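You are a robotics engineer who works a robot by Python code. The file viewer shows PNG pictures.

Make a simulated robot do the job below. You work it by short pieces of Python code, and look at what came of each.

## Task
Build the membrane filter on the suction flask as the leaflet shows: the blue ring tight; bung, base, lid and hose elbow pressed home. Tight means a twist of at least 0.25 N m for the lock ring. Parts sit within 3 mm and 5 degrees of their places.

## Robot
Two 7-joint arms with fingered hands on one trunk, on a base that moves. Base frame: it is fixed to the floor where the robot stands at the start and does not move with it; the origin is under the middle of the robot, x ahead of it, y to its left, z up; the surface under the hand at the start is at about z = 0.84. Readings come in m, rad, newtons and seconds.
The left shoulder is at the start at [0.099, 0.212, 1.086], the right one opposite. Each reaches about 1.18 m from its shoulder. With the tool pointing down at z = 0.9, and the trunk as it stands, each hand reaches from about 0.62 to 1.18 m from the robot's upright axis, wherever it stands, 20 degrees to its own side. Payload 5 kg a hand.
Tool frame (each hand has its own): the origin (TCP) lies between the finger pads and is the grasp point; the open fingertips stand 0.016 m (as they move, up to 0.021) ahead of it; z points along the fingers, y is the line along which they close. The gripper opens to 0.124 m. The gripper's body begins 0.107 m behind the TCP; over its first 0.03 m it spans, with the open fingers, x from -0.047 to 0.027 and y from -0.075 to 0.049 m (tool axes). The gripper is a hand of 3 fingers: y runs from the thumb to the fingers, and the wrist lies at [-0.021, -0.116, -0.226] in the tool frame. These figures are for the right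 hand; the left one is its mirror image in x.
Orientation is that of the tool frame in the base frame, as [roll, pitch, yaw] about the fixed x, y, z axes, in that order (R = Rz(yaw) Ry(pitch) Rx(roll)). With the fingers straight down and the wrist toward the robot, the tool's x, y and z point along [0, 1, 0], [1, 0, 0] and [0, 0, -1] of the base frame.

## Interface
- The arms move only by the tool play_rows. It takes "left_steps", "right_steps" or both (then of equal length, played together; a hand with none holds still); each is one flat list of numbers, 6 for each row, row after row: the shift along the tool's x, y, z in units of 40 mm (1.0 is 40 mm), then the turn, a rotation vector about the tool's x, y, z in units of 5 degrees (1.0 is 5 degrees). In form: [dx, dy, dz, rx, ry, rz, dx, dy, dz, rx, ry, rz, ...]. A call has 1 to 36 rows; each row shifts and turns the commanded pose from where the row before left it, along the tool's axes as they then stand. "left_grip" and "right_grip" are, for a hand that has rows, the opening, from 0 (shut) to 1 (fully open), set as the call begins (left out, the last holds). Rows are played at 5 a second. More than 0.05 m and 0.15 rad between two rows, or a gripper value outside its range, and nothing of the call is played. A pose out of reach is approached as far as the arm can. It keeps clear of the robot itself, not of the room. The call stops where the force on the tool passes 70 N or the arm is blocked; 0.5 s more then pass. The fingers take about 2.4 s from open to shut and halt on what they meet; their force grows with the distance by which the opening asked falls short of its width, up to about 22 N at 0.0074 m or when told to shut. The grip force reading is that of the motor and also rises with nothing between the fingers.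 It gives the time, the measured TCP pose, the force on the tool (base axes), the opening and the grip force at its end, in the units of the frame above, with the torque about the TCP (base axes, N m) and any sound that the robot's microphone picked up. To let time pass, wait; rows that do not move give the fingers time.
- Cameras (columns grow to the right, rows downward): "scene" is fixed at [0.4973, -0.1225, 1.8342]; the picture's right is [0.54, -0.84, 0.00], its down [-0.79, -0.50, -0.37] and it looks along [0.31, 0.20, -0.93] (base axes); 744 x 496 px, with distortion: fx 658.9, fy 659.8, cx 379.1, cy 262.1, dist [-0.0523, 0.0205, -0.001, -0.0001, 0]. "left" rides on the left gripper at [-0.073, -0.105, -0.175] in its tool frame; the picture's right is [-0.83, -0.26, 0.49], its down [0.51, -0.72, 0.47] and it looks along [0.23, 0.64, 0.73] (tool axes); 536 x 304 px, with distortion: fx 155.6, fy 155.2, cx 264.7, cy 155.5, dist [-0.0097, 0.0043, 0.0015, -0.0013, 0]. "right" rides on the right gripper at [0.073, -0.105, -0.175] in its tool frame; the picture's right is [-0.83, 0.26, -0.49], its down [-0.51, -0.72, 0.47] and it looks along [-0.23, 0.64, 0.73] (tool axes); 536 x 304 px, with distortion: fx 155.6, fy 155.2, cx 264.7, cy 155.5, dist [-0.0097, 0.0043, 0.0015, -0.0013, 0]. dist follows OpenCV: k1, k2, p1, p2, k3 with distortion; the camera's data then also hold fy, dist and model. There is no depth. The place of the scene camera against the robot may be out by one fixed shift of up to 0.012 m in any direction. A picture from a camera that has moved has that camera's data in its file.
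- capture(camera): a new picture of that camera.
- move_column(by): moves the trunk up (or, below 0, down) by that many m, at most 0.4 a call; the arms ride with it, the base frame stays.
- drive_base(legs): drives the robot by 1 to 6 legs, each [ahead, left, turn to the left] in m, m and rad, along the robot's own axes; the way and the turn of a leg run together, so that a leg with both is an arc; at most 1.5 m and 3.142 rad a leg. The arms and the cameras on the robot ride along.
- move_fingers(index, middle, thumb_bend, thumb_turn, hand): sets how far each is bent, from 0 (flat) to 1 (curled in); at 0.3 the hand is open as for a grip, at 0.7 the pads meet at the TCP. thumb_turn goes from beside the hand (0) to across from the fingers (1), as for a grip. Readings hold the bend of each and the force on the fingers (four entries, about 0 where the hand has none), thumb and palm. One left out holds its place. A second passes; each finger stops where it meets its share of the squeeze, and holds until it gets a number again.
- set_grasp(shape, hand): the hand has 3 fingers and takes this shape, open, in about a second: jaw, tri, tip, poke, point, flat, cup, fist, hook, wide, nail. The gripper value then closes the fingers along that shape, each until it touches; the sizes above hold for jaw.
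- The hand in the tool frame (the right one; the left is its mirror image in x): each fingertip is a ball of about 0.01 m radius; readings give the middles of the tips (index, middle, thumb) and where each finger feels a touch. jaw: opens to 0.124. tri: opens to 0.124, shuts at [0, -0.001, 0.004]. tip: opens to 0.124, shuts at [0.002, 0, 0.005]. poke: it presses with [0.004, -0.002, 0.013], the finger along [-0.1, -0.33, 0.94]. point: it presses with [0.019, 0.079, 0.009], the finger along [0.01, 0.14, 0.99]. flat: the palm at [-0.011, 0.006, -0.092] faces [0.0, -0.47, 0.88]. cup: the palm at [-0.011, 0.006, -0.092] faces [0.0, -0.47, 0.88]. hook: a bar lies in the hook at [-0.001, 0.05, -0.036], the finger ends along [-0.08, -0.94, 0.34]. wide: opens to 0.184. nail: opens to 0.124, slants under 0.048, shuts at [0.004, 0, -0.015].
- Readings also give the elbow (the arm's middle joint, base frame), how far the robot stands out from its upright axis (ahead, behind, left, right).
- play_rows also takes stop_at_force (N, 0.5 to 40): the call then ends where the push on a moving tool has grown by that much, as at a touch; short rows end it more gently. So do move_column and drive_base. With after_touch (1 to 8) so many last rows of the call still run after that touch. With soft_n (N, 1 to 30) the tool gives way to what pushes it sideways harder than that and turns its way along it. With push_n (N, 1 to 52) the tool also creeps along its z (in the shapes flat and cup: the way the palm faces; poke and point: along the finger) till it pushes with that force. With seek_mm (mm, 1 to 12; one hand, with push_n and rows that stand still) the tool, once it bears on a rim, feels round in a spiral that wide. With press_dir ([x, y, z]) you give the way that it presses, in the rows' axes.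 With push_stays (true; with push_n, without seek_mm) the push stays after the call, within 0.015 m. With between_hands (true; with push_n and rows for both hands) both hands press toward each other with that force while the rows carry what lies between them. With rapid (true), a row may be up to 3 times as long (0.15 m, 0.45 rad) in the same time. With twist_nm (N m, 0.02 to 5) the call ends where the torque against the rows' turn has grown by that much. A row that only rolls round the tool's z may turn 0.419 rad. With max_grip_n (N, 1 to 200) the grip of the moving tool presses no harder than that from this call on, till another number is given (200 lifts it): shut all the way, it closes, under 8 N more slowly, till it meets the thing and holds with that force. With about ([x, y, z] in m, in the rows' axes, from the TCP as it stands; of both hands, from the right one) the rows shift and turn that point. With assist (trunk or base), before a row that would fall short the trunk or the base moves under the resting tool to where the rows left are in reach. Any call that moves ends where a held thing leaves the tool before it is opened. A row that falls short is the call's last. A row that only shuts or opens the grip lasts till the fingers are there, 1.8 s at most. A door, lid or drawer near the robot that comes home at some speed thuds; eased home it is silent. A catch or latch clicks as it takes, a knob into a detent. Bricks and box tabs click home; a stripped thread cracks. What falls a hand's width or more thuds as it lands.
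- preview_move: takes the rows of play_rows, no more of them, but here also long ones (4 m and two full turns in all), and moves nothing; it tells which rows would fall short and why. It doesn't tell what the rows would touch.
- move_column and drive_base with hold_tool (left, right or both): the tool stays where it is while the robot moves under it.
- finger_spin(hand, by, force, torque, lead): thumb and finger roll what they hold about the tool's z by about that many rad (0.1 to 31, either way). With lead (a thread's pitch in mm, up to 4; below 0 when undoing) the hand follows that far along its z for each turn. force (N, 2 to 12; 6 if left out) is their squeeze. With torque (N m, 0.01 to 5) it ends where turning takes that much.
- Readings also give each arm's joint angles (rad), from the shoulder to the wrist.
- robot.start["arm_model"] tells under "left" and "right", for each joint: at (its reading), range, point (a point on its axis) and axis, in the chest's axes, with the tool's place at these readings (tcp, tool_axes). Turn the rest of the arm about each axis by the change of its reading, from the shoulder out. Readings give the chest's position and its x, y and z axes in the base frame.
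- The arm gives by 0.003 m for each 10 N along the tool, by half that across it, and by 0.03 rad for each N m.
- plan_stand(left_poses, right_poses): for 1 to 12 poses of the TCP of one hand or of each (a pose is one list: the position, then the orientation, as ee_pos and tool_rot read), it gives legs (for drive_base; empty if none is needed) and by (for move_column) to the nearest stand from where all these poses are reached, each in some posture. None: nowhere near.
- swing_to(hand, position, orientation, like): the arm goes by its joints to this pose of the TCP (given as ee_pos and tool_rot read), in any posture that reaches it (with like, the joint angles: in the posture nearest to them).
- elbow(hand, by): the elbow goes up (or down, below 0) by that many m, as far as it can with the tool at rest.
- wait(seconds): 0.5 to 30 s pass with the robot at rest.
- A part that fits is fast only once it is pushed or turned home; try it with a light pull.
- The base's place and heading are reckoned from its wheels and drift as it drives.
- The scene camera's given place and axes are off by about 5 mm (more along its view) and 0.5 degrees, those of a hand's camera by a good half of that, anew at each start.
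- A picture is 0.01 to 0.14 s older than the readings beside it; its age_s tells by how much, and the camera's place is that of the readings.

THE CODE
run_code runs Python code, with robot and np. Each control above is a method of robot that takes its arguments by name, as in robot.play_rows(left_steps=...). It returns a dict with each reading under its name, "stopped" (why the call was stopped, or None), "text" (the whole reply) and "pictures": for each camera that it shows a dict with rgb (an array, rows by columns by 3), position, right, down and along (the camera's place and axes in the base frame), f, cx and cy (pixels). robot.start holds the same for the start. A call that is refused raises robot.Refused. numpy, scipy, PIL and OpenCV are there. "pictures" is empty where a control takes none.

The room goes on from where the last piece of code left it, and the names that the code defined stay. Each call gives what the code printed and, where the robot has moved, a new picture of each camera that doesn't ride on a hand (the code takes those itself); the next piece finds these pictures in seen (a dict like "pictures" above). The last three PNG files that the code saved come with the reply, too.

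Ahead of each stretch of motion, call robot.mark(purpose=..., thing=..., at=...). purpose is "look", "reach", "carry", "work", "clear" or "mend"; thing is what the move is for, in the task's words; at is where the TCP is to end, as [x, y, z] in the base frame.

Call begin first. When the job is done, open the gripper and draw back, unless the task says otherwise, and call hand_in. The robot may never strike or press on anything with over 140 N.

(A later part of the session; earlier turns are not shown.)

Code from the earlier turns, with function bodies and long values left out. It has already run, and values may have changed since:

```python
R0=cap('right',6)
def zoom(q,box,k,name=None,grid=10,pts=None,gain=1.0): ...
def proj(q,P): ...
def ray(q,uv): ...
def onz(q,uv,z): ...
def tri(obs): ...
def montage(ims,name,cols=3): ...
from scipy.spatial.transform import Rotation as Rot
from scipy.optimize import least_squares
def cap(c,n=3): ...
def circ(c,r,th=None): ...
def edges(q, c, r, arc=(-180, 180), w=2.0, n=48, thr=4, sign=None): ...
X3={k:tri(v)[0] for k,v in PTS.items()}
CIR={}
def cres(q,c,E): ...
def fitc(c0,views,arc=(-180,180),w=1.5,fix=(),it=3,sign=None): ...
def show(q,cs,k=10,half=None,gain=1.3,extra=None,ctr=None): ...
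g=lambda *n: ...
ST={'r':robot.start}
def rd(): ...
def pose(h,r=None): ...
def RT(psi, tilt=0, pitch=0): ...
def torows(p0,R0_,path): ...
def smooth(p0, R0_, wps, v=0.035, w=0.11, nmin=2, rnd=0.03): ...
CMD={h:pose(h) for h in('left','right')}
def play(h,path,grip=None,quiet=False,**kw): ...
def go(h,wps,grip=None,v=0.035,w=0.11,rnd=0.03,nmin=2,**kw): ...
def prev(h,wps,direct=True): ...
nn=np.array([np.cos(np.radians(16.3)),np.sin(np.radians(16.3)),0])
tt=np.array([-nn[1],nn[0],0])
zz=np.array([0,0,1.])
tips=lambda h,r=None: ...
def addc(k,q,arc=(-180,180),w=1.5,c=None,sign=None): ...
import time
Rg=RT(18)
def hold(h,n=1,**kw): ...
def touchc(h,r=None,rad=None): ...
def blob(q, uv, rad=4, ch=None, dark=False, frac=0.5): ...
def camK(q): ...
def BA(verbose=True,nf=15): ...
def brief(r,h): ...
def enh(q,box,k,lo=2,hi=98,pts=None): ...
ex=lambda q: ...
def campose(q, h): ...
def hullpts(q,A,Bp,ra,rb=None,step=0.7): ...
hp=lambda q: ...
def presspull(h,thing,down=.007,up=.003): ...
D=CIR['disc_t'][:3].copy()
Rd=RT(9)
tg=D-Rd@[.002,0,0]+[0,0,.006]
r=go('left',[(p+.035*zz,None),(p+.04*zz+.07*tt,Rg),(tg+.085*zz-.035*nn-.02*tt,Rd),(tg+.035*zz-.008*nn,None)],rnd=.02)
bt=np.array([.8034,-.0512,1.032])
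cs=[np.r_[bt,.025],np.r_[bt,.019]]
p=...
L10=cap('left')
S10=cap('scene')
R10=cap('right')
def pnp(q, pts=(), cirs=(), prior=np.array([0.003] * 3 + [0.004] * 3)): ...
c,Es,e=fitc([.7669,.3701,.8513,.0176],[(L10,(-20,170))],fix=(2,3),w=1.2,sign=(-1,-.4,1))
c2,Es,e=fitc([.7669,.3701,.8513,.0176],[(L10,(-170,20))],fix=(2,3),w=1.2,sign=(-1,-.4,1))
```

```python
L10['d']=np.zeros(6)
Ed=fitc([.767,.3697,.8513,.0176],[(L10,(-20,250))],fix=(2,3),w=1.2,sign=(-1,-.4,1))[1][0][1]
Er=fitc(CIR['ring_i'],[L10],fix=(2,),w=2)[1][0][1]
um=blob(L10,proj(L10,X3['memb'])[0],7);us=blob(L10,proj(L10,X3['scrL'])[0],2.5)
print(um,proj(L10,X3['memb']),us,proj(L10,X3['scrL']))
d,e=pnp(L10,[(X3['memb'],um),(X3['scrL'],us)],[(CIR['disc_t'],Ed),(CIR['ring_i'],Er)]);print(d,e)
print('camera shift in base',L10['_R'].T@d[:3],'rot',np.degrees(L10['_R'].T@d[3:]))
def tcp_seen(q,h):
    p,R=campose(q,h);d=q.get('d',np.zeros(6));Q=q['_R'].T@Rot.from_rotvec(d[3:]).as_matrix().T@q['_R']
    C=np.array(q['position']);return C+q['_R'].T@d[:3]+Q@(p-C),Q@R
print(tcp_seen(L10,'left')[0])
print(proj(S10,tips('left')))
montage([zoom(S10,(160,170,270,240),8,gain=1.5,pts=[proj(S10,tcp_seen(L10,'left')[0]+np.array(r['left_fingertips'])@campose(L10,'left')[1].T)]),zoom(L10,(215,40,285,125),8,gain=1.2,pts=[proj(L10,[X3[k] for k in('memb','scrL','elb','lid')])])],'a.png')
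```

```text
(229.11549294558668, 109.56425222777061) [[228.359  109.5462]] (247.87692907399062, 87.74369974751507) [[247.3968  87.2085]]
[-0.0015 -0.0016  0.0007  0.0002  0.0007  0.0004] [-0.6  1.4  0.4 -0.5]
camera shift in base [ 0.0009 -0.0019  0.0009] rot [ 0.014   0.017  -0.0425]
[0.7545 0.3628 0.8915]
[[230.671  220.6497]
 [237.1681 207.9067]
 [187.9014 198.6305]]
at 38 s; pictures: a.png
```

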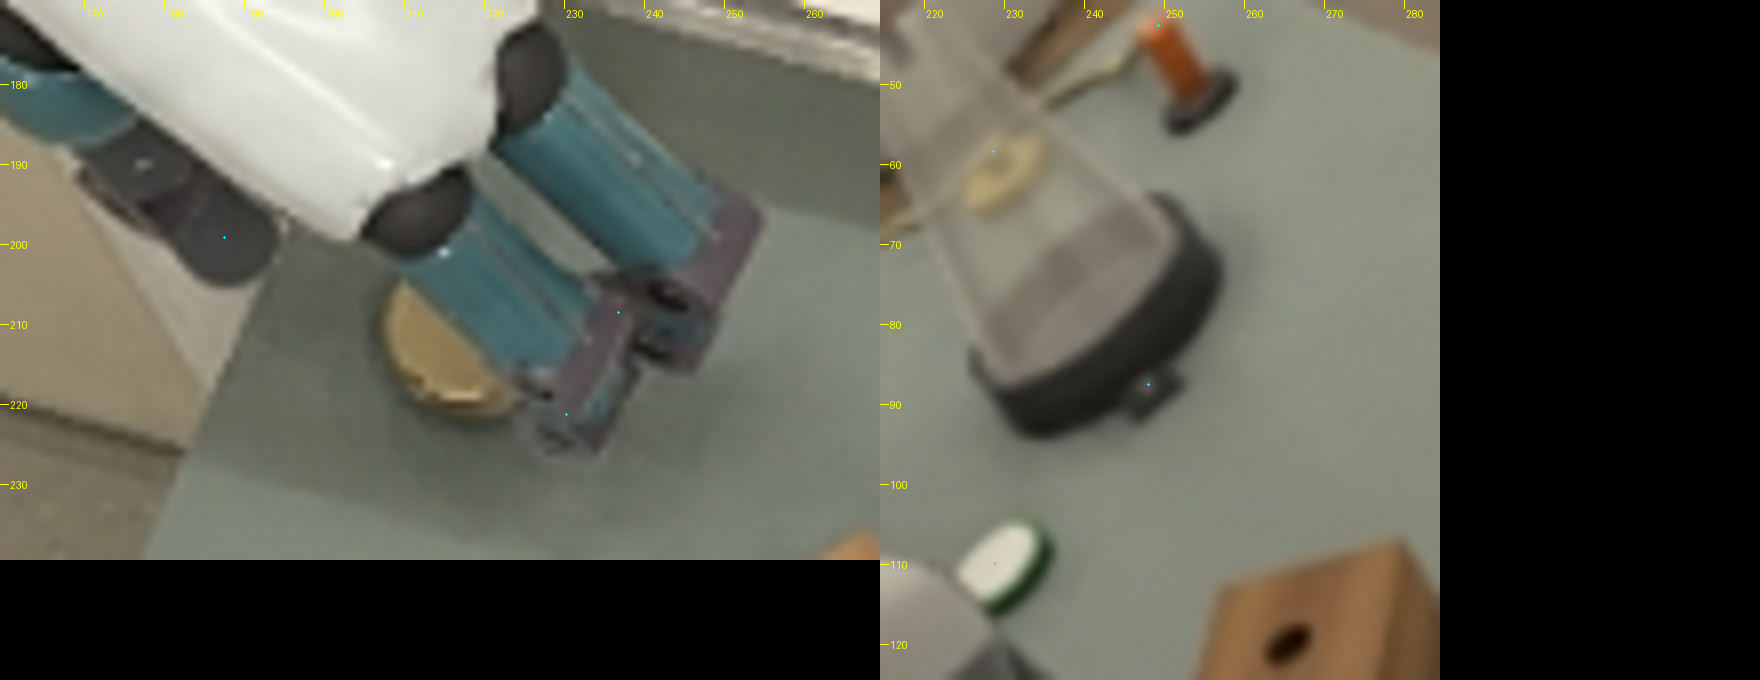

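```python
def play(h,path,grip=None,quiet=False,**kw):
    a={h+'_steps':torows(*CMD[h],path)}
    if grip is not None: a[h+'_grip']=float(grip)
    r=robot.play_rows(**a,**kw);ST['r']=r
    if r['stopped'] is None and not any(k in kw for k in('push_n','soft_n')): CMD[h]=path[-1]
    else:
        p,R=pose(h,r)
        CMD[h]=(p,R if ('soft_n' in kw or 'twist_nm' in kw) else path[-1][1])
    if not quiet: brief(r,h)
    return r
CMD['left']=tcp_seen(L10,'left')
Rd=RT(9,tilt=0)
tg=D-Rd@[.002,0,0];tg[2]=.857
robot.mark(purpose='reach',thing='support disc',at=tg.tolist())
p,R=CMD['left']
path=[(p+(tg-p)*np.array([s,s,0])+np.array([0,0,z-p[2]]),Rd) for s,z in((.25,.888),(.55,.883),(.8,.878),(.95,.873),(1,.868),(1,.864),(1,.861),(1,.859),(1,.857),(1,.855),(1,.853),(1,.851))]
r=play('left',path,stop_at_force=2)
```

```text
left t 41.2 | p [0.7695 0.3692 0.856 ] rpy [-180.     0.1    9.2] F [0.7, 0.0, 0.5] T [-0.05, -0.02, 0.01] w 0.0598 gf 0.0
   tips [[-0.0073, 0.0397, 0.0046], [0.0159, 0.0397, 0.0051], [-0.0009, -0.0416, 0.0032]] ff [0.0, 0.5, 0.1, 0.0, 0.0, 0.1] touch [None, [0.0093, 0.0379, 0.0167], None]
   NOTE ["left joints allow a turn about the tool's z of: [2.094, -3.665]", "stopped in row 11 (left hand): the force on the tool changed by as much as was asked; the commanded pose now lies on the row's line, as far along as the tool got"]
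at 41 s; pictures: scene
```

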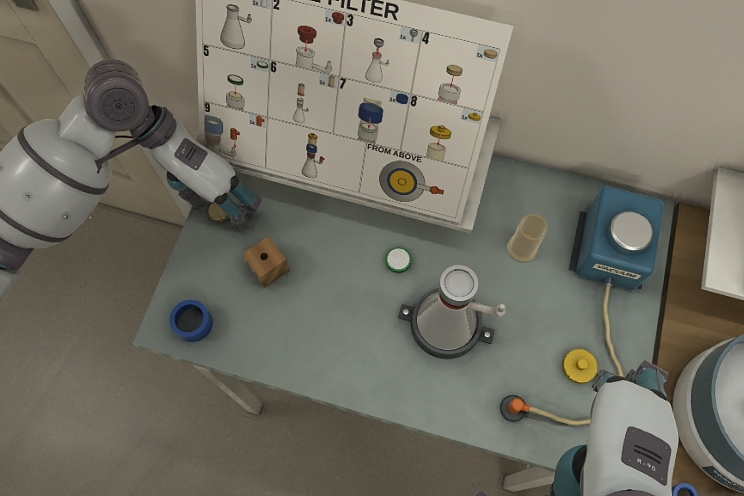

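```python
L11=cap('left');S11=cap('scene')
p,R=campose(L11,'left');print(p,Rot.from_matrix(R).as_euler('xyz',degrees=True))
c,Es,e=fitc([*(p+R@[0,0,0])[:2],.8513,.0176],[(L11,(-20,190))],fix=(2,3),w=2.5,sign=(-1,-.4,1));print(c,e,R.T@(c[:3]-p))
montage([show(L11,[c],10,35,gain=1.8,extra=[proj(L11,p+np.array(r['left_fingertips'])@R.T)]),show(S11,[CIR['disc_t']],9,40,gain=1.6,extra=[proj(S11,p+np.array(r['left_fingertips'])@R.T)])],'a.png')
zoom(L11,(100,100,400,304),5,'b.png',grid=20,gain=1.4)
```

```text
[0.7671 0.3679 0.8563] [179.9994   0.0821   9.1077]
[0.7667 0.3687 0.8513 0.0176] [0.23] [-0.0003 -0.0008  0.005 ]
at 41 s; pictures: a.png, b.png
```

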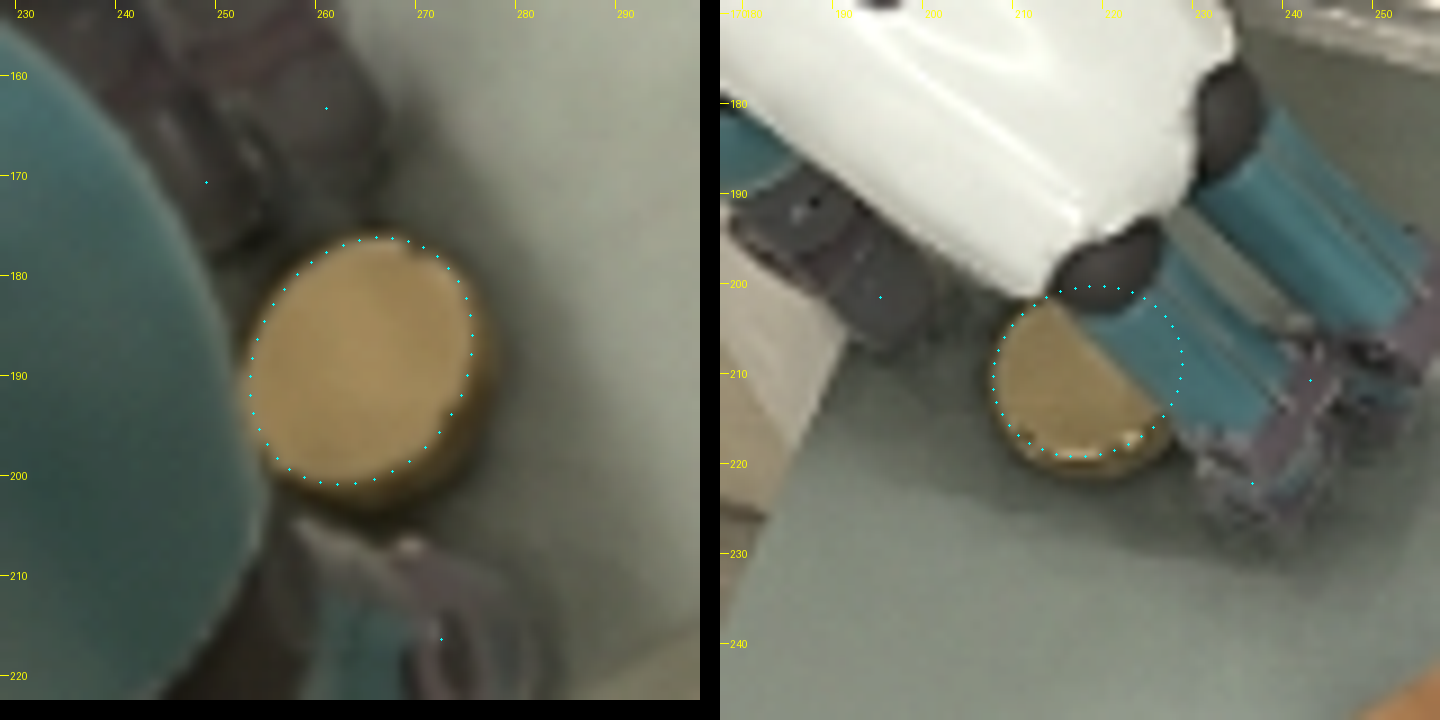

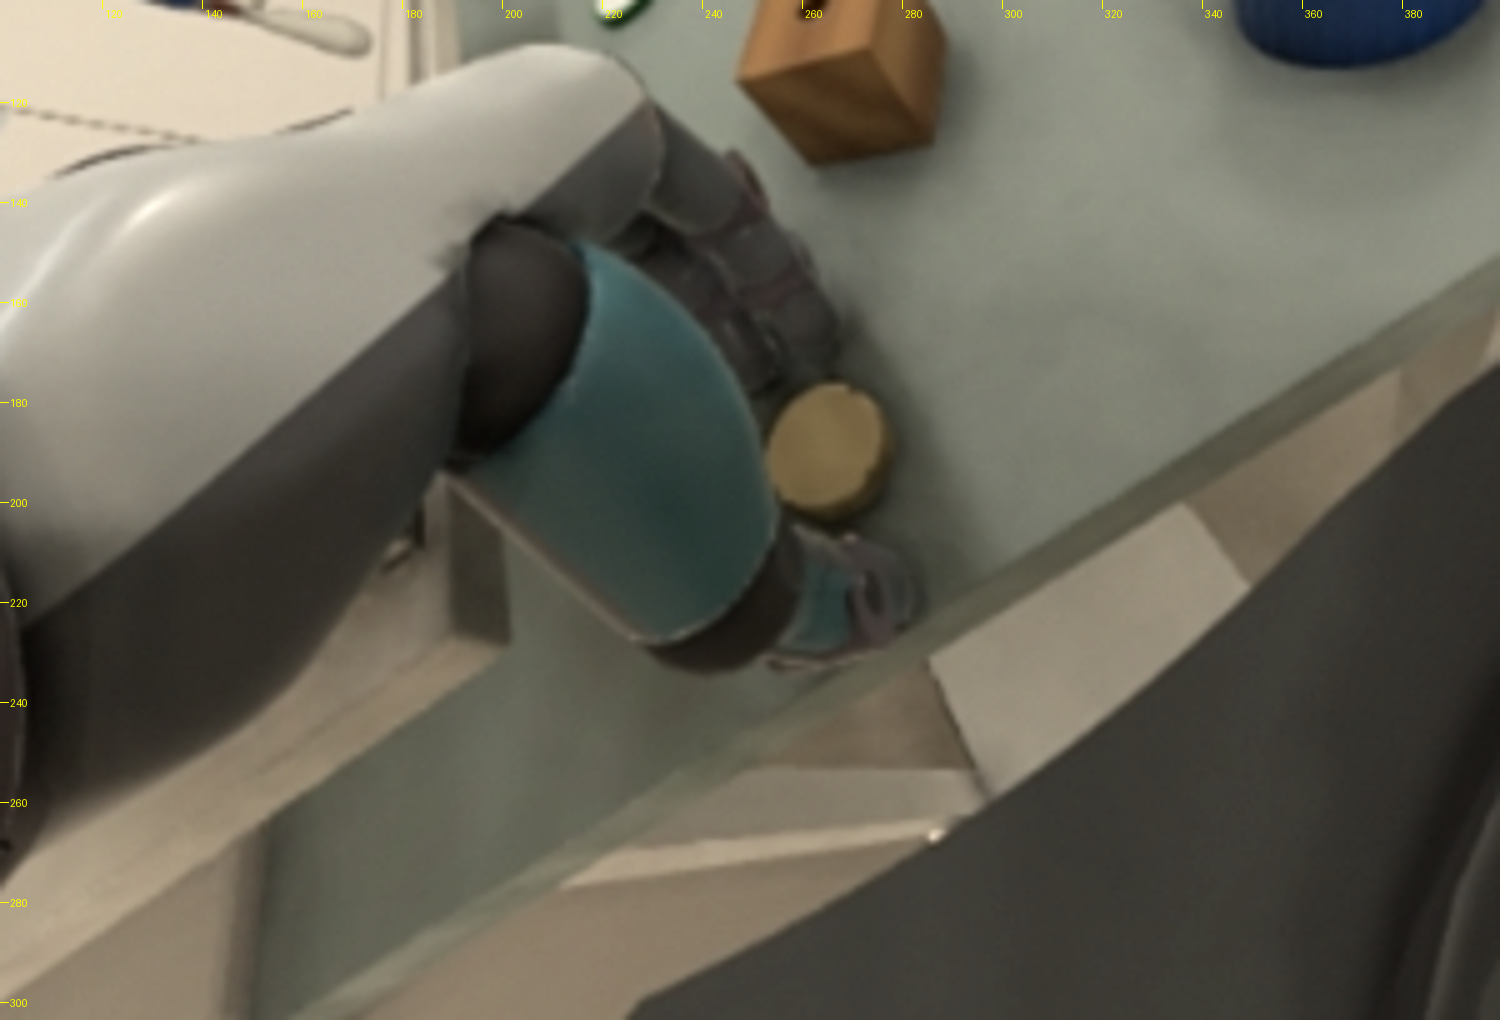

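```python
CMD['left']=(np.array([.7678,.3680,.8562]),Rd)
p,R=CMD['left']
r=play('left',[(p-.0015*R[:,0]+.0003*zz,R)],quiet=True)
r=hold('left',1,grip=0,max_grip_n=9)
L12=cap('left');S12=cap('scene')
p,R=campose(L12,'left');print(p)
c,Es,e=fitc([*(p+R@[0.002,0,0])[:2],.8513,.0176],[(L12,(20,190))],fix=(2,3),w=2.5,sign=(-1,-.4,1));print(c,e,R.T@(c[:3]-p))
montage([show(L12,[c],10,35,gain=1.8,extra=[proj(L12,p+np.array(r['left_fingertips'])@R.T)]),show(S12,[CIR['disc_t']],9,40,gain=1.6)],'a.png')
```

```text
left t 42.9 | p [0.7691 0.3684 0.8576] rpy [-179.9    0.1    9.2] F [0.34, -0.15, 0.07] T [0.02, -0.01, 0.02] w 0.0353 gf 0.0
   tips [[-0.0072, 0.027, 0.0052], [0.0156, 0.024, 0.005], [0.0003, -0.0301, 0.0044]] ff [0.1, 0.0, 0.0, 0.0, 0.4, 0.1] touch [None, None, [-0.0046, -0.0351, 0.0163]]
   NOTE ["left joints allow a turn about the tool's z of: [2.094, -3.665]"]
[0.7674 0.3673 0.8573]
[0.7677 0.3688 0.8513 0.0176] [0.56] [ 0.0006 -0.0014  0.006 ]
at 43 s; pictures: scene, a.png
```

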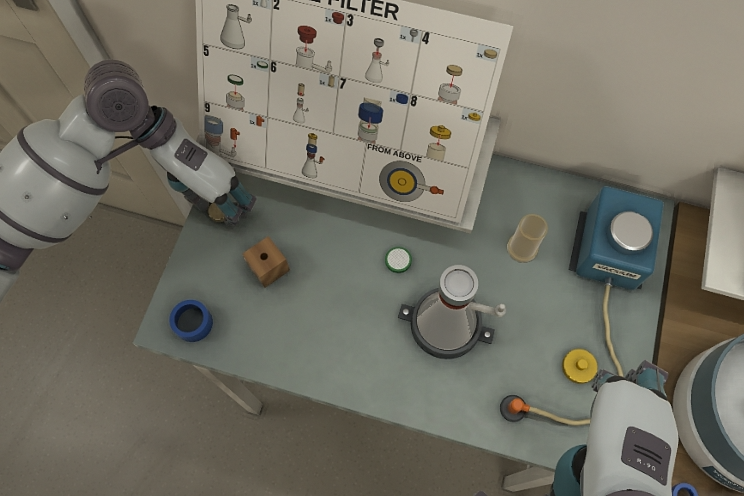

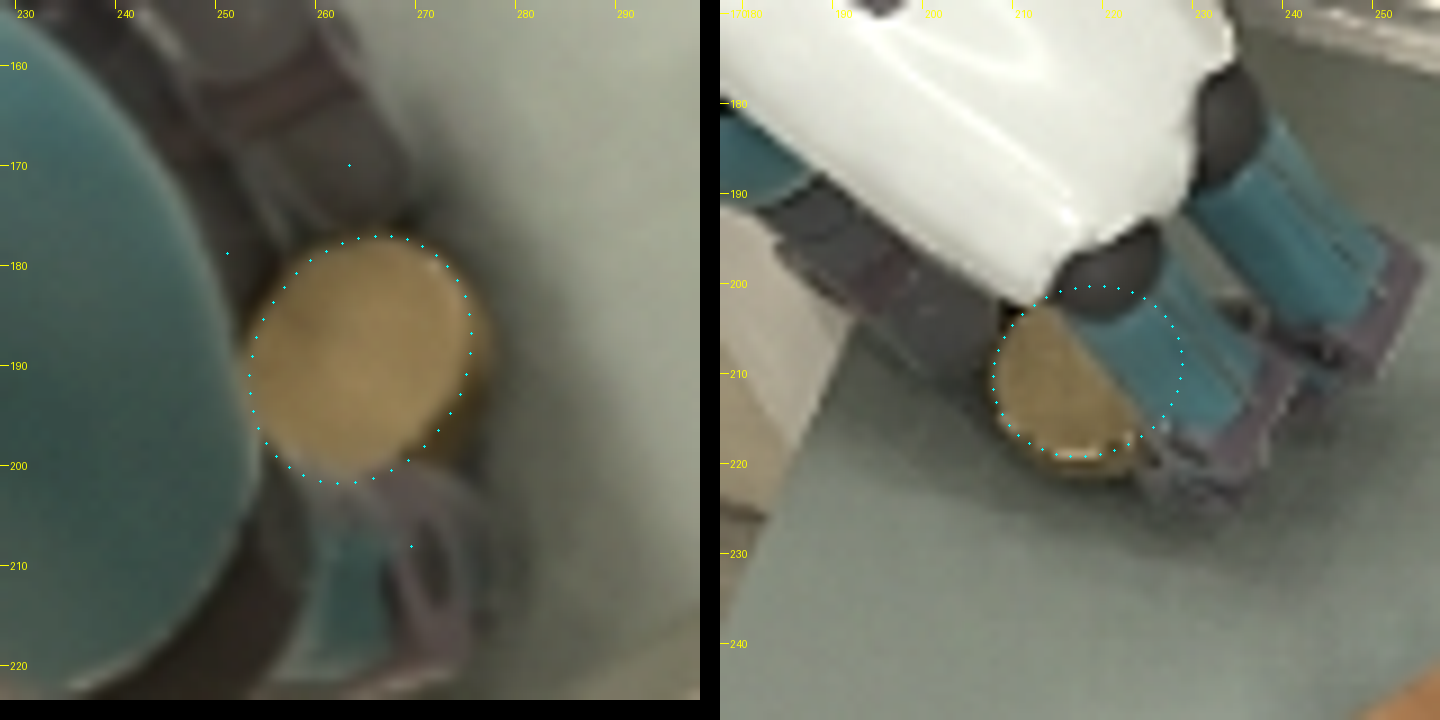

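```python
r=hold('left',4,grip=0,max_grip_n=9)
```

```text
left t 44.1 | p [0.7685 0.368  0.8571] rpy [-179.9    0.1    9.2] F [0.08, 0.03, 0.96] T [-0.01, 0.02, -0.01] w 0.0254 gf 5.8
   tips [[-0.0096, 0.0233, 0.0052], [0.0159, 0.0194, 0.0047], [-0.0004, -0.0271, 0.0037]] ff [3.3, 2.8, 0.0, 0.0, 5.9, 0.0] touch [[-0.0054, 0.0174, 0.0082], [0.0114, 0.0141, 0.007], [0.0001, -0.0179, 0.0071]]
   NOTE ["left joints allow a turn about the tool's z of: [2.094, -3.665]"]
at 44 s; pictures: scene
```

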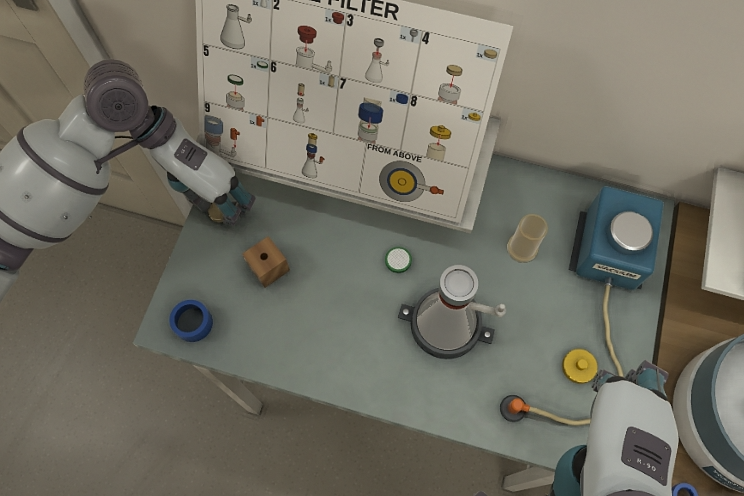

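```python
robot.mark(purpose='carry',thing='support disc',at=[.80,-.052,1.045])
p,R=CMD['left']
r=play('left',[(p+d*zz-d*.2*nn,R) for d in(.004,.011,.019,.024)])
print(touchc('left'))
L13=cap('left');p,R=campose(L13,'left')
c,Es,e=fitc([*(p+R@[0.001,0,0.007]),.0176],[(L13,(20,190))],fix=(2,3),w=2.5,sign=(-1,-.4,1));print(c,e,R.T@(c[:3]-p))
montage([show(L13,[c],12,30,gain=1.8)],'a.png')
```

```text
left t 45.4 | p [0.7635 0.3672 0.8804] rpy [-179.9    0.1    9.2] F [-0.9, 0.4, 0.4] T [-0.04, -0.03, -0.02] w 0.0229 gf 3.9
   tips [[-0.0091, 0.019, 0.0046], [0.015, 0.0196, 0.0048], [-0.0011, -0.0235, 0.0032]] ff [0.0, 2.2, 0.0, 0.0, 2.2, 0.1] touch [None, [0.0098, 0.0158, 0.0157], [-0.0003, -0.015, 0.0059]]
   NOTE ["left joints allow a turn about the tool's z of: [2.094, -3.84]"]
[-0.0002  0.002   0.017 ]
[0.7562 0.3719 0.8746 0.0176] [0.93] [-0.0037 -0.0044  0.007 ]
at 45 s; pictures: scene, a.png
```

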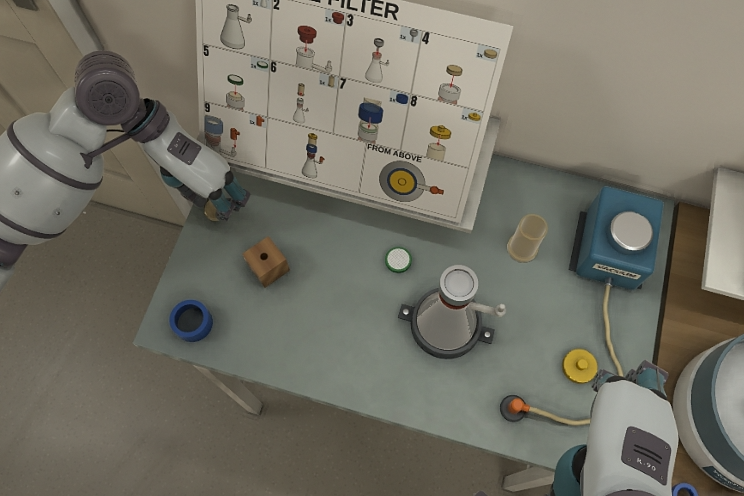

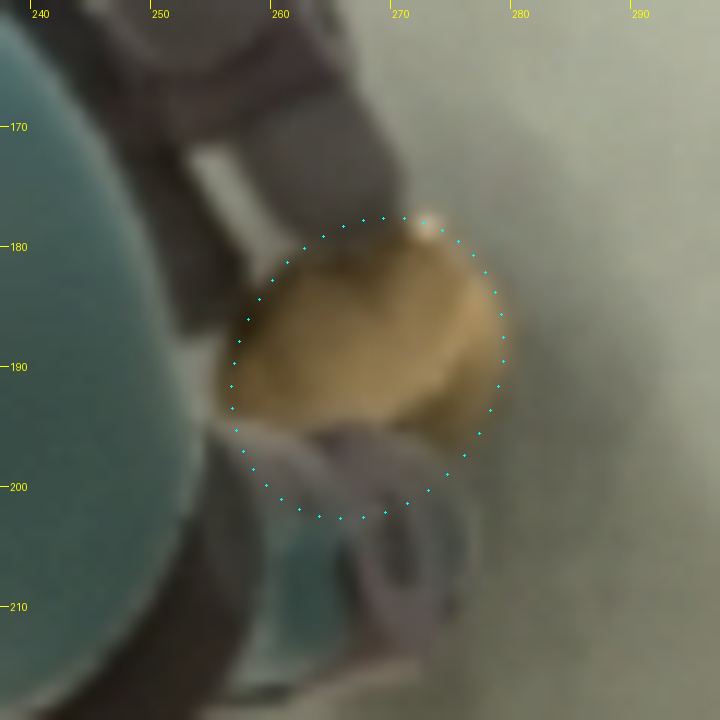

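```python
p,R=CMD['left']
robot.mark(purpose='mend',thing='support disc',at=[p[0],p[1],.858])
r=play('left',[(p-d*zz,R) for d in(.004,.009,.013,.016,.019,.021)],stop_at_force=2)
r=hold('left',1,grip=.45)
p,R=CMD['left']
r=play('left',[(p+d*zz,R) for d in(.005,.011)],quiet=True)
r=robot.set_grasp(shape='nail',hand='left');ST['r']=r;brief(r,'left')
L14=cap('left');S14=cap('scene');p,R=campose(L14,'left');print(p,CMD['left'][0])
zoom(L14,(170,100,370,280),6,'a.png',gain=1.5,pts=[proj(L14,p+np.array(r['left_fingertips'])@R.T)])
```

```text
left t 47.2 | p [0.7642 0.3668 0.8643] rpy [-180.     0.1    9.2] F [0.0, 0.1, 0.9] T [0.02, 0.01, -0.01] w 0.0226 gf 6.1
   tips [[-0.0086, 0.0194, 0.004], [0.0159, 0.0181, 0.0052], [0.0003, -0.0232, 0.0032]] ff [1.3, 3.8, 0.1, 0.0, 5.1, 0.0] touch [[-0.0024, 0.0192, 0.0152], [0.0106, 0.0161, 0.0154], [-0.0006, -0.0153, 0.0065]]
   NOTE ["left joints allow a turn about the tool's z of: [2.094, -3.665]", "stopped in row 6 (left hand): the force on the tool changed by as much as was asked; the commanded pose now lies on the row's line, as far along as the tool got"]
left t 48.7 | p [0.7643 0.3668 0.8639] rpy [-179.9    0.1    9.2] F [-0.12, -0.05, 0.35] T [0.01, -0.04, -0.01] w 0.0528 gf 0.0
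   tips [[-0.0095, 0.0371, 0.0046], [0.0159, 0.0381, 0.0049], [-0.0005, -0.0392, 0.0041]] ff [0.1, 0.0, 0.0, 0.0, 0.1, 0.0] touch None
   NOTE ["left joints allow a turn about the tool's z of: [2.094, -3.665]"]
left t 50.4 | p [0.7633 0.3681 0.875 ] rpy [-179.7    0.2    9.2] F [-0.2, -0.3, 0.4] T [0.01, 0.01, 0.02] w 0.1231 gf 0.0
   tips [[0.0005, 0.0711, 0.0034], [0.0127, -0.004, -0.0547], [-0.0001, -0.0714, 0.0031]] ff [0.0, 0.0, 0.0, 0.0, 0.1, 0.0] touch None
[0.7624 0.3664 0.8764] [0.7642 0.3668 0.8753]
at 50 s; pictures: scene, a.png
```

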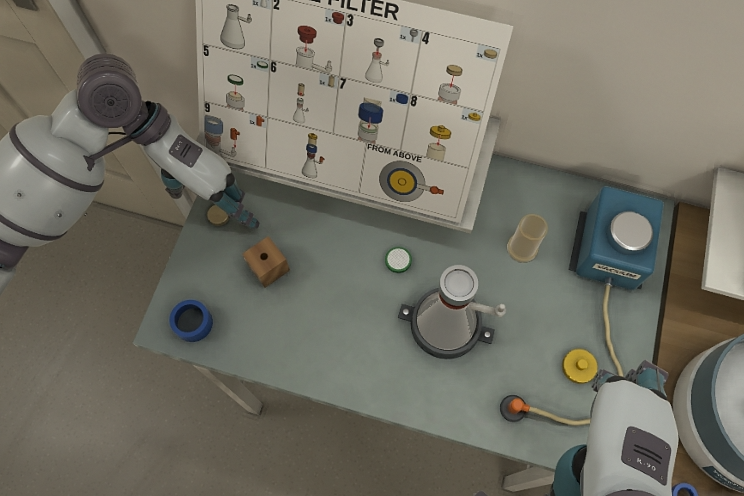

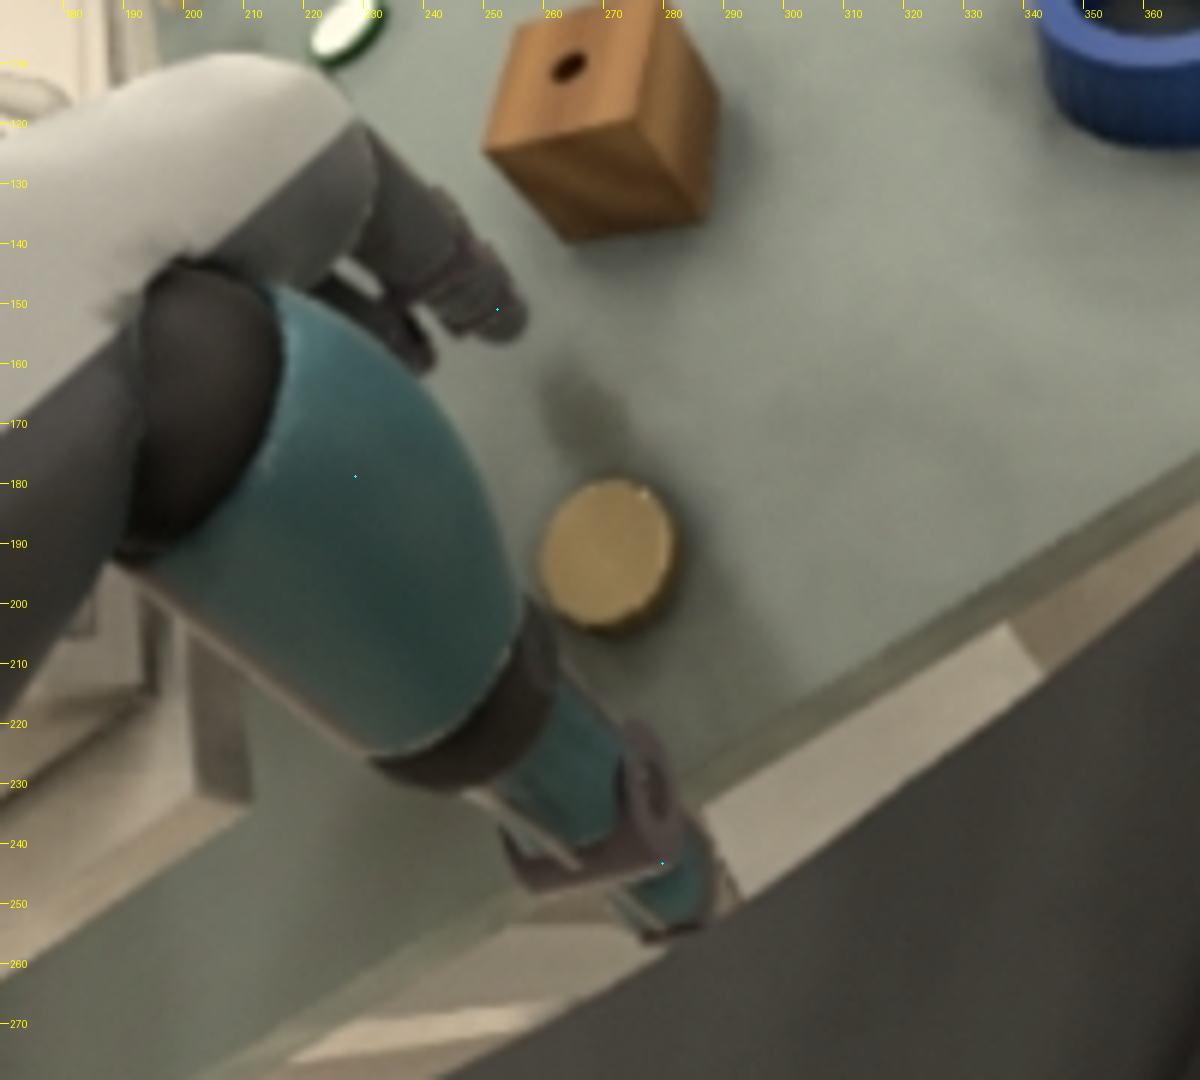

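```python
cL,Es,e=fitc([.765,.368,.850,.0176],[L14],fix=(2,3),w=2.5,sign=(-1,-.4,1));print(cL,e,R.T@(cL[:3]-p))
cS,Es,e=fitc([.765,.366,.8505,.0176],[(S14,(-120,100))],fix=(2,3),w=2,sign=(-1,-.4,1));print(cS,e)
d=R.T@(cL[:3]-p)
p0,Rr=CMD['left']
tg=p0+Rr@[d[0]-.001,d[1],0]
robot.mark(purpose='mend',thing='support disc',at=[tg[0],tg[1],.845])
r=play('left',[(p0+(tg-p0)*s,Rr) for s in(.2,.4,.6,.8,1,1,1,1,1)],grip=.046/.124)
L15=cap('left');p,R=campose(L15,'left');print(p)
cL,Es,e=fitc([*cL[:2],.850,.0176],[(L15,(-20,200))],fix=(2,3),w=2.5,sign=(-1,-.4,1));print(cL,e,R.T@(cL[:3]-p))
zoom(L15,(200,130,320,250),8,'a.png',gain=1.5,pts=[proj(L15,p+np.array(r['left_fingertips'])@R.T),proj(L15,circ(cL[:3],cL[3]))])
```

```text
[0.7633 0.3643 0.85   0.0176] [0.41] [0.0006 0.0021 0.0264]
[0.7618 0.3645 0.8505 0.0176] [0.36]
left t 53.7 | p [0.763  0.3662 0.8765] rpy [-179.7    0.2    9.2] F [-0.02, -0.05, 0.1] T [0.02, 0.01, 0.0] w 0.0464 gf 0.1
   tips [[-0.0029, 0.0326, -0.0154], [0.0132, -0.0042, -0.0572], [-0.0028, -0.034, -0.0171]] ff [0.0, 0.0, 0.0, 0.0, 0.0, 0.1] touch None
   NOTE ["left joints allow a turn about the tool's z of: [2.094, -3.665]"]
[0.7626 0.3648 0.8769]
[0.7625 0.3648 0.85   0.0176] [0.21] [-0.     -0.      0.0269]
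at 54 s; pictures: scene, a.png
```

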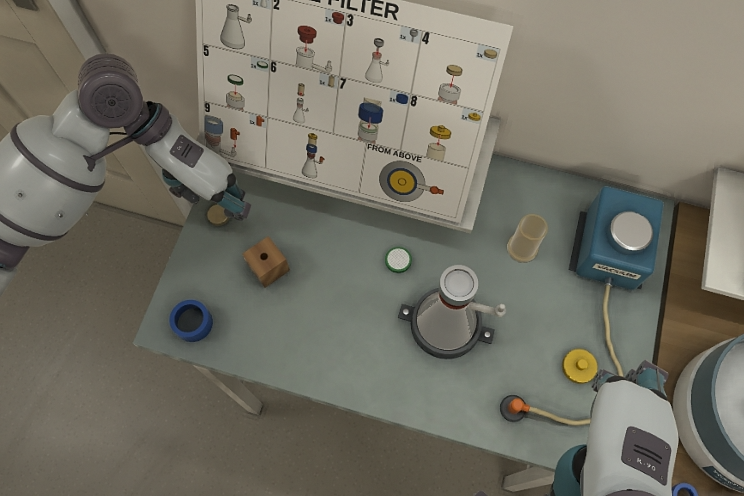

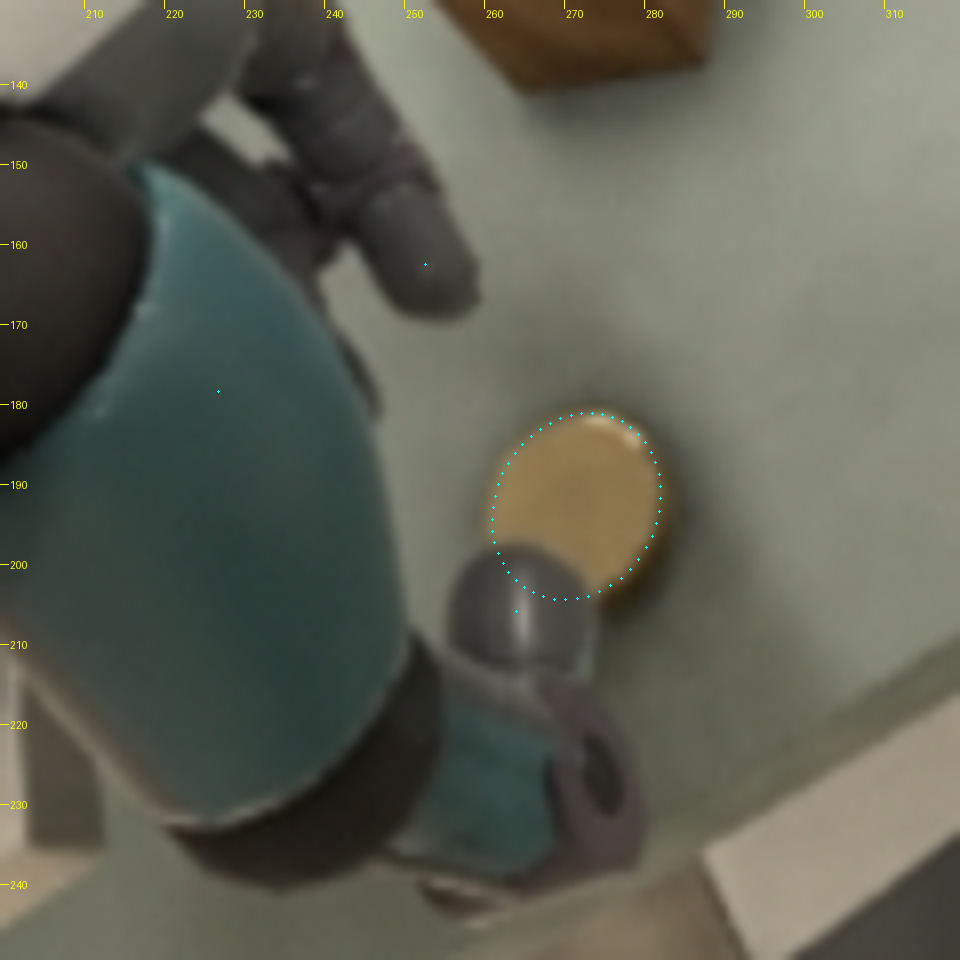

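```python
p0,Rr=CMD['left']
dtop=p0+Rr@np.array([-.0005,0,.0269])
Rn=RT(12,tilt=7);pin=np.array([-.003,-.0007,-.016])
tg=dtop-Rn@pin;print(tg)
path=smooth(p0,Rr,[(tg+.016*zz,Rn)],v=.012,w=.05)+[(tg+d*zz,Rn) for d in(.011,.007,.004,.002,0,-.002,-.004,-.006)]
r=play('left',path,stop_at_force=2.5)
L16=cap('left');p,R=campose(L16,'left');print(p)
cL,Es,e=fitc([*cL[:2],.850,.0176],[(L16,(-20,200))],fix=(2,3),w=2.5,sign=(-1,-.4,1));print(cL,e,R.T@(cL[:3]-p))
zoom(L16,(200,130,320,250),8,'a.png',gain=1.6,pts=[proj(L16,p+np.array(r['left_fingertips'])@R.T),proj(L16,circ(cL[:3],cL[3]))])
```

```text
[0.7686 0.3649 0.8329]
left t 56.5 | p [0.7664 0.3658 0.8369] rpy [-180.    -7.1   12.3] F [0.1, 0.3, 0.4] T [-0.03, 0.0, -0.02] w 0.0462 gf 0.1
   tips [[-0.0029, 0.0326, -0.0154], [0.0132, -0.0042, -0.0572], [-0.0028, -0.034, -0.0171]] ff [0.8, 0.0, 0.0, 0.0, 0.0, 0.1] touch [[-0.0079, 0.0283, -0.0044], None, None]
   NOTE ["left joints allow a turn about the tool's z of: [2.269, -3.491]", "stopped in row 10 (left hand): the force on the tool changed by as much as was asked; the commanded pose now lies on the row's line, as far along as the tool got"]
[0.7667 0.366  0.8385]
[0.7631 0.3652 0.85   0.0176] [0.68] [-0.0022  0.0001 -0.0119]
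at 57 s; pictures: scene, a.png
```

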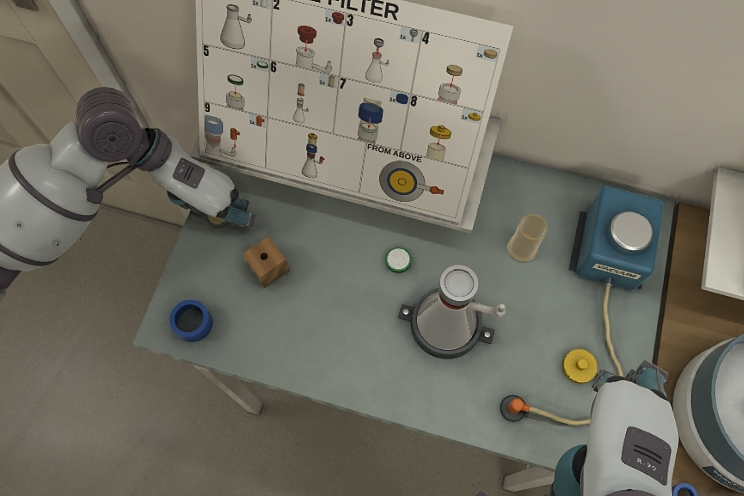

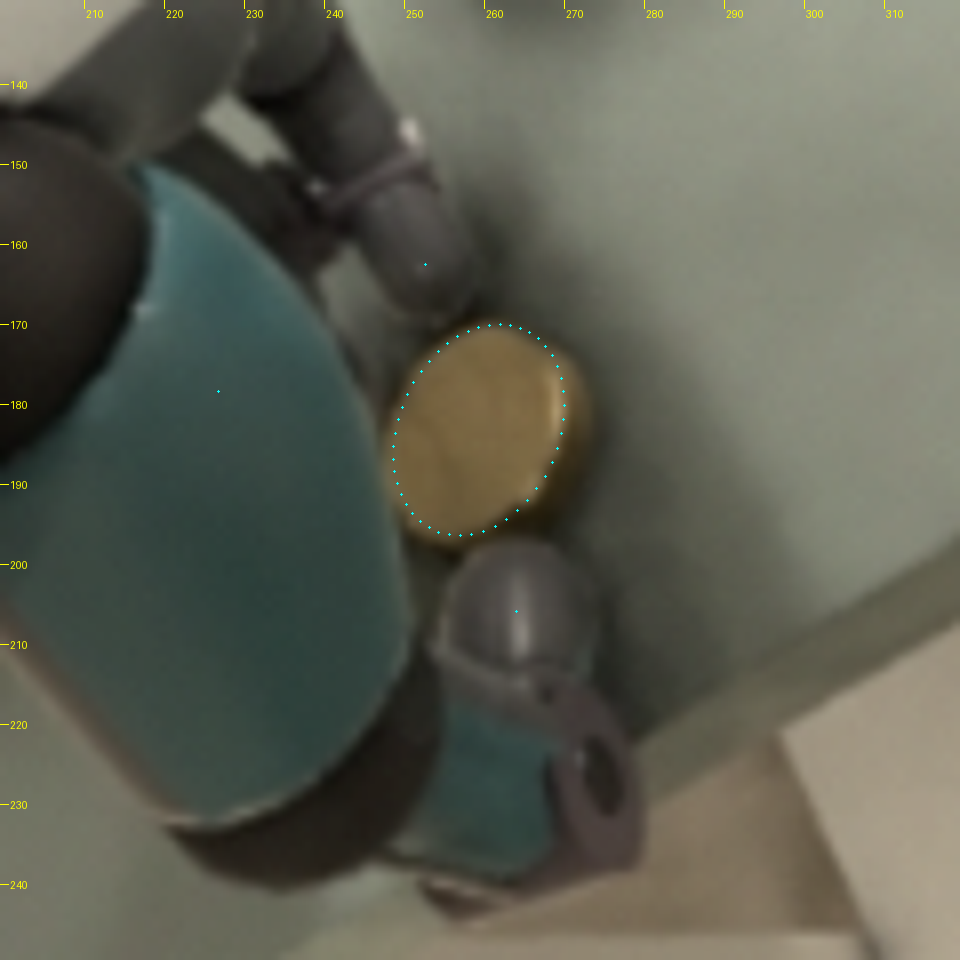

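```python
p0,Rr=CMD['left']
Rn2=RT(12,tilt=7,pitch=-1.4);p1=p0+Rr@pin-Rn2@pin
r=play('left',[(p1,Rn2)]*4,push_n=3)
r=play('left',[CMD['left']]*8,grip=0,push_n=3,max_grip_n=5)
L17=cap('left');p,R=campose(L17,'left');print(p)
zoom(L17,(200,130,320,250),8,'a.png',gain=1.6,pts=[proj(L17,p+np.array(r['left_fingertips'])@R.T)])
```

```text
left t 57.5 | p [0.7676 0.3654 0.8358] rpy [178.8  -7.   11.9] F [0.38, 0.23, 2.45] T [-0.09, -0.01, 0.03] w 0.0458 gf 0.1
   tips [[-0.0029, 0.0326, -0.0154], [0.0132, -0.0042, -0.0572], [-0.0028, -0.034, -0.0171]] ff [3.9, 0.1, 0.0, 0.1, 0.0, 0.0] touch [[-0.0076, 0.0285, -0.0039], None, None]
   NOTE ["left joints allow a turn about the tool's z of: [2.269, -3.491]"]
left t 60.1 | p [0.767  0.3655 0.8348] rpy [178.9  -7.   11.9] F [0.06, 0.51, 2.59] T [-0.05, 0.06, -0.02] w 0.0307 gf 5.5
   tips [[-0.0048, 0.0249, -0.0148], [0.0125, -0.0033, -0.0691], [-0.0032, -0.027, -0.017]] ff [7.4, 0.1, 0.0, 0.0, 5.4, 0.0] touch [[-0.0047, 0.0182, -0.0108], None, [-0.0024, -0.0176, -0.0143]]
   NOTE ["left joints allow a turn about the tool's z of: [2.269, -3.491]"]
[0.7647 0.3659 0.8372]
at 60 s; pictures: scene, a.png
```

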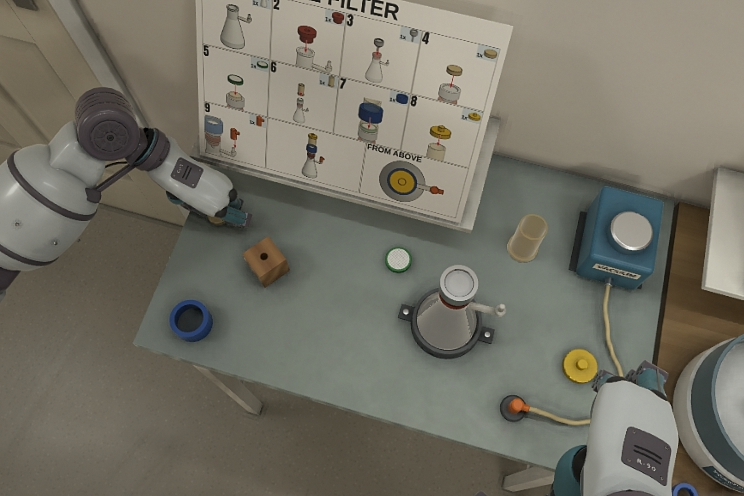

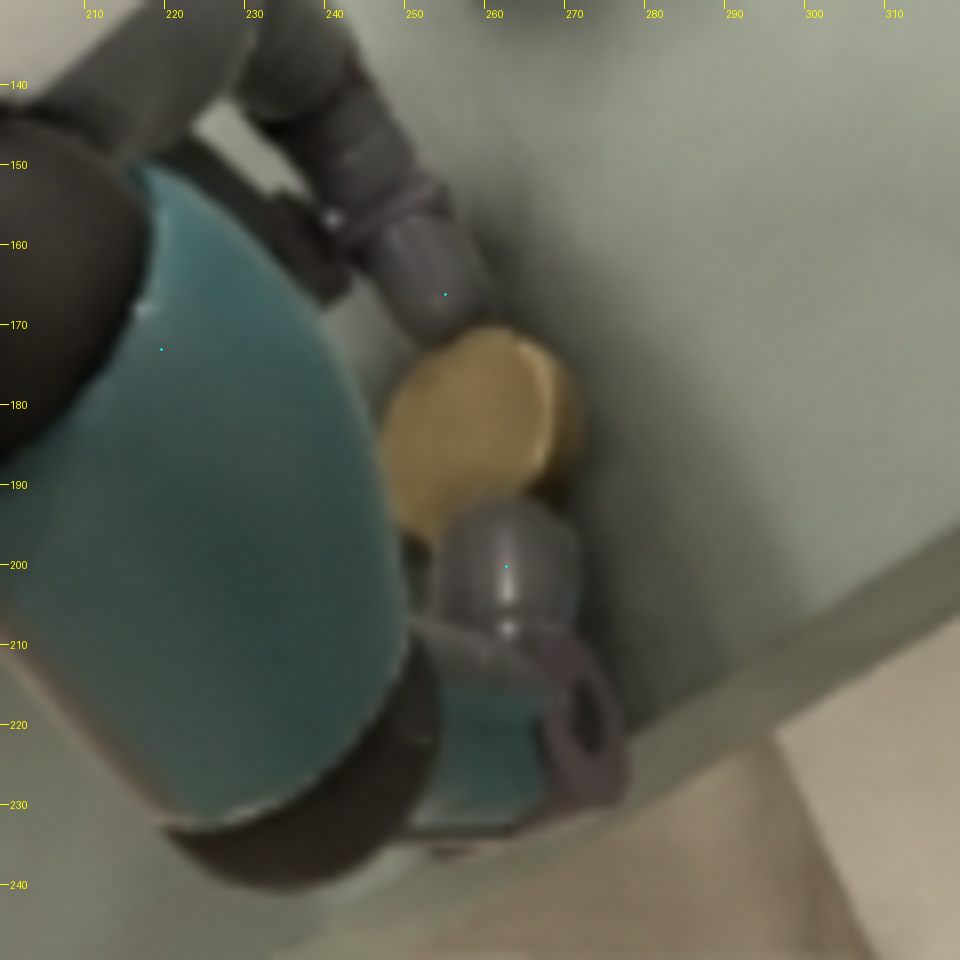

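```python
S17=cap('scene');R17=cap('right')
def circ3(c,nv,r,n=40):
    nv=np.array(nv,float);nv/=np.linalg.norm(nv);e1=np.cross([0,1,0],nv);e1/=np.linalg.norm(e1);e2=np.cross(nv,e1);th=np.linspace(0,2*np.pi,n,endpoint=False)
    return np.array(c)+r*(np.outer(np.cos(th),e1)+np.outer(np.sin(th),e2))
montage([enh(L16,(240,162,280,202),16),enh(L17,(240,162,280,202),16),enh(S17,(195,190,245,240),12),enh(R0,(0,65,50,115),12),enh(R17,(0,65,50,115),12)],'a.png')
```

```text
at 60 s; pictures: a.png
```

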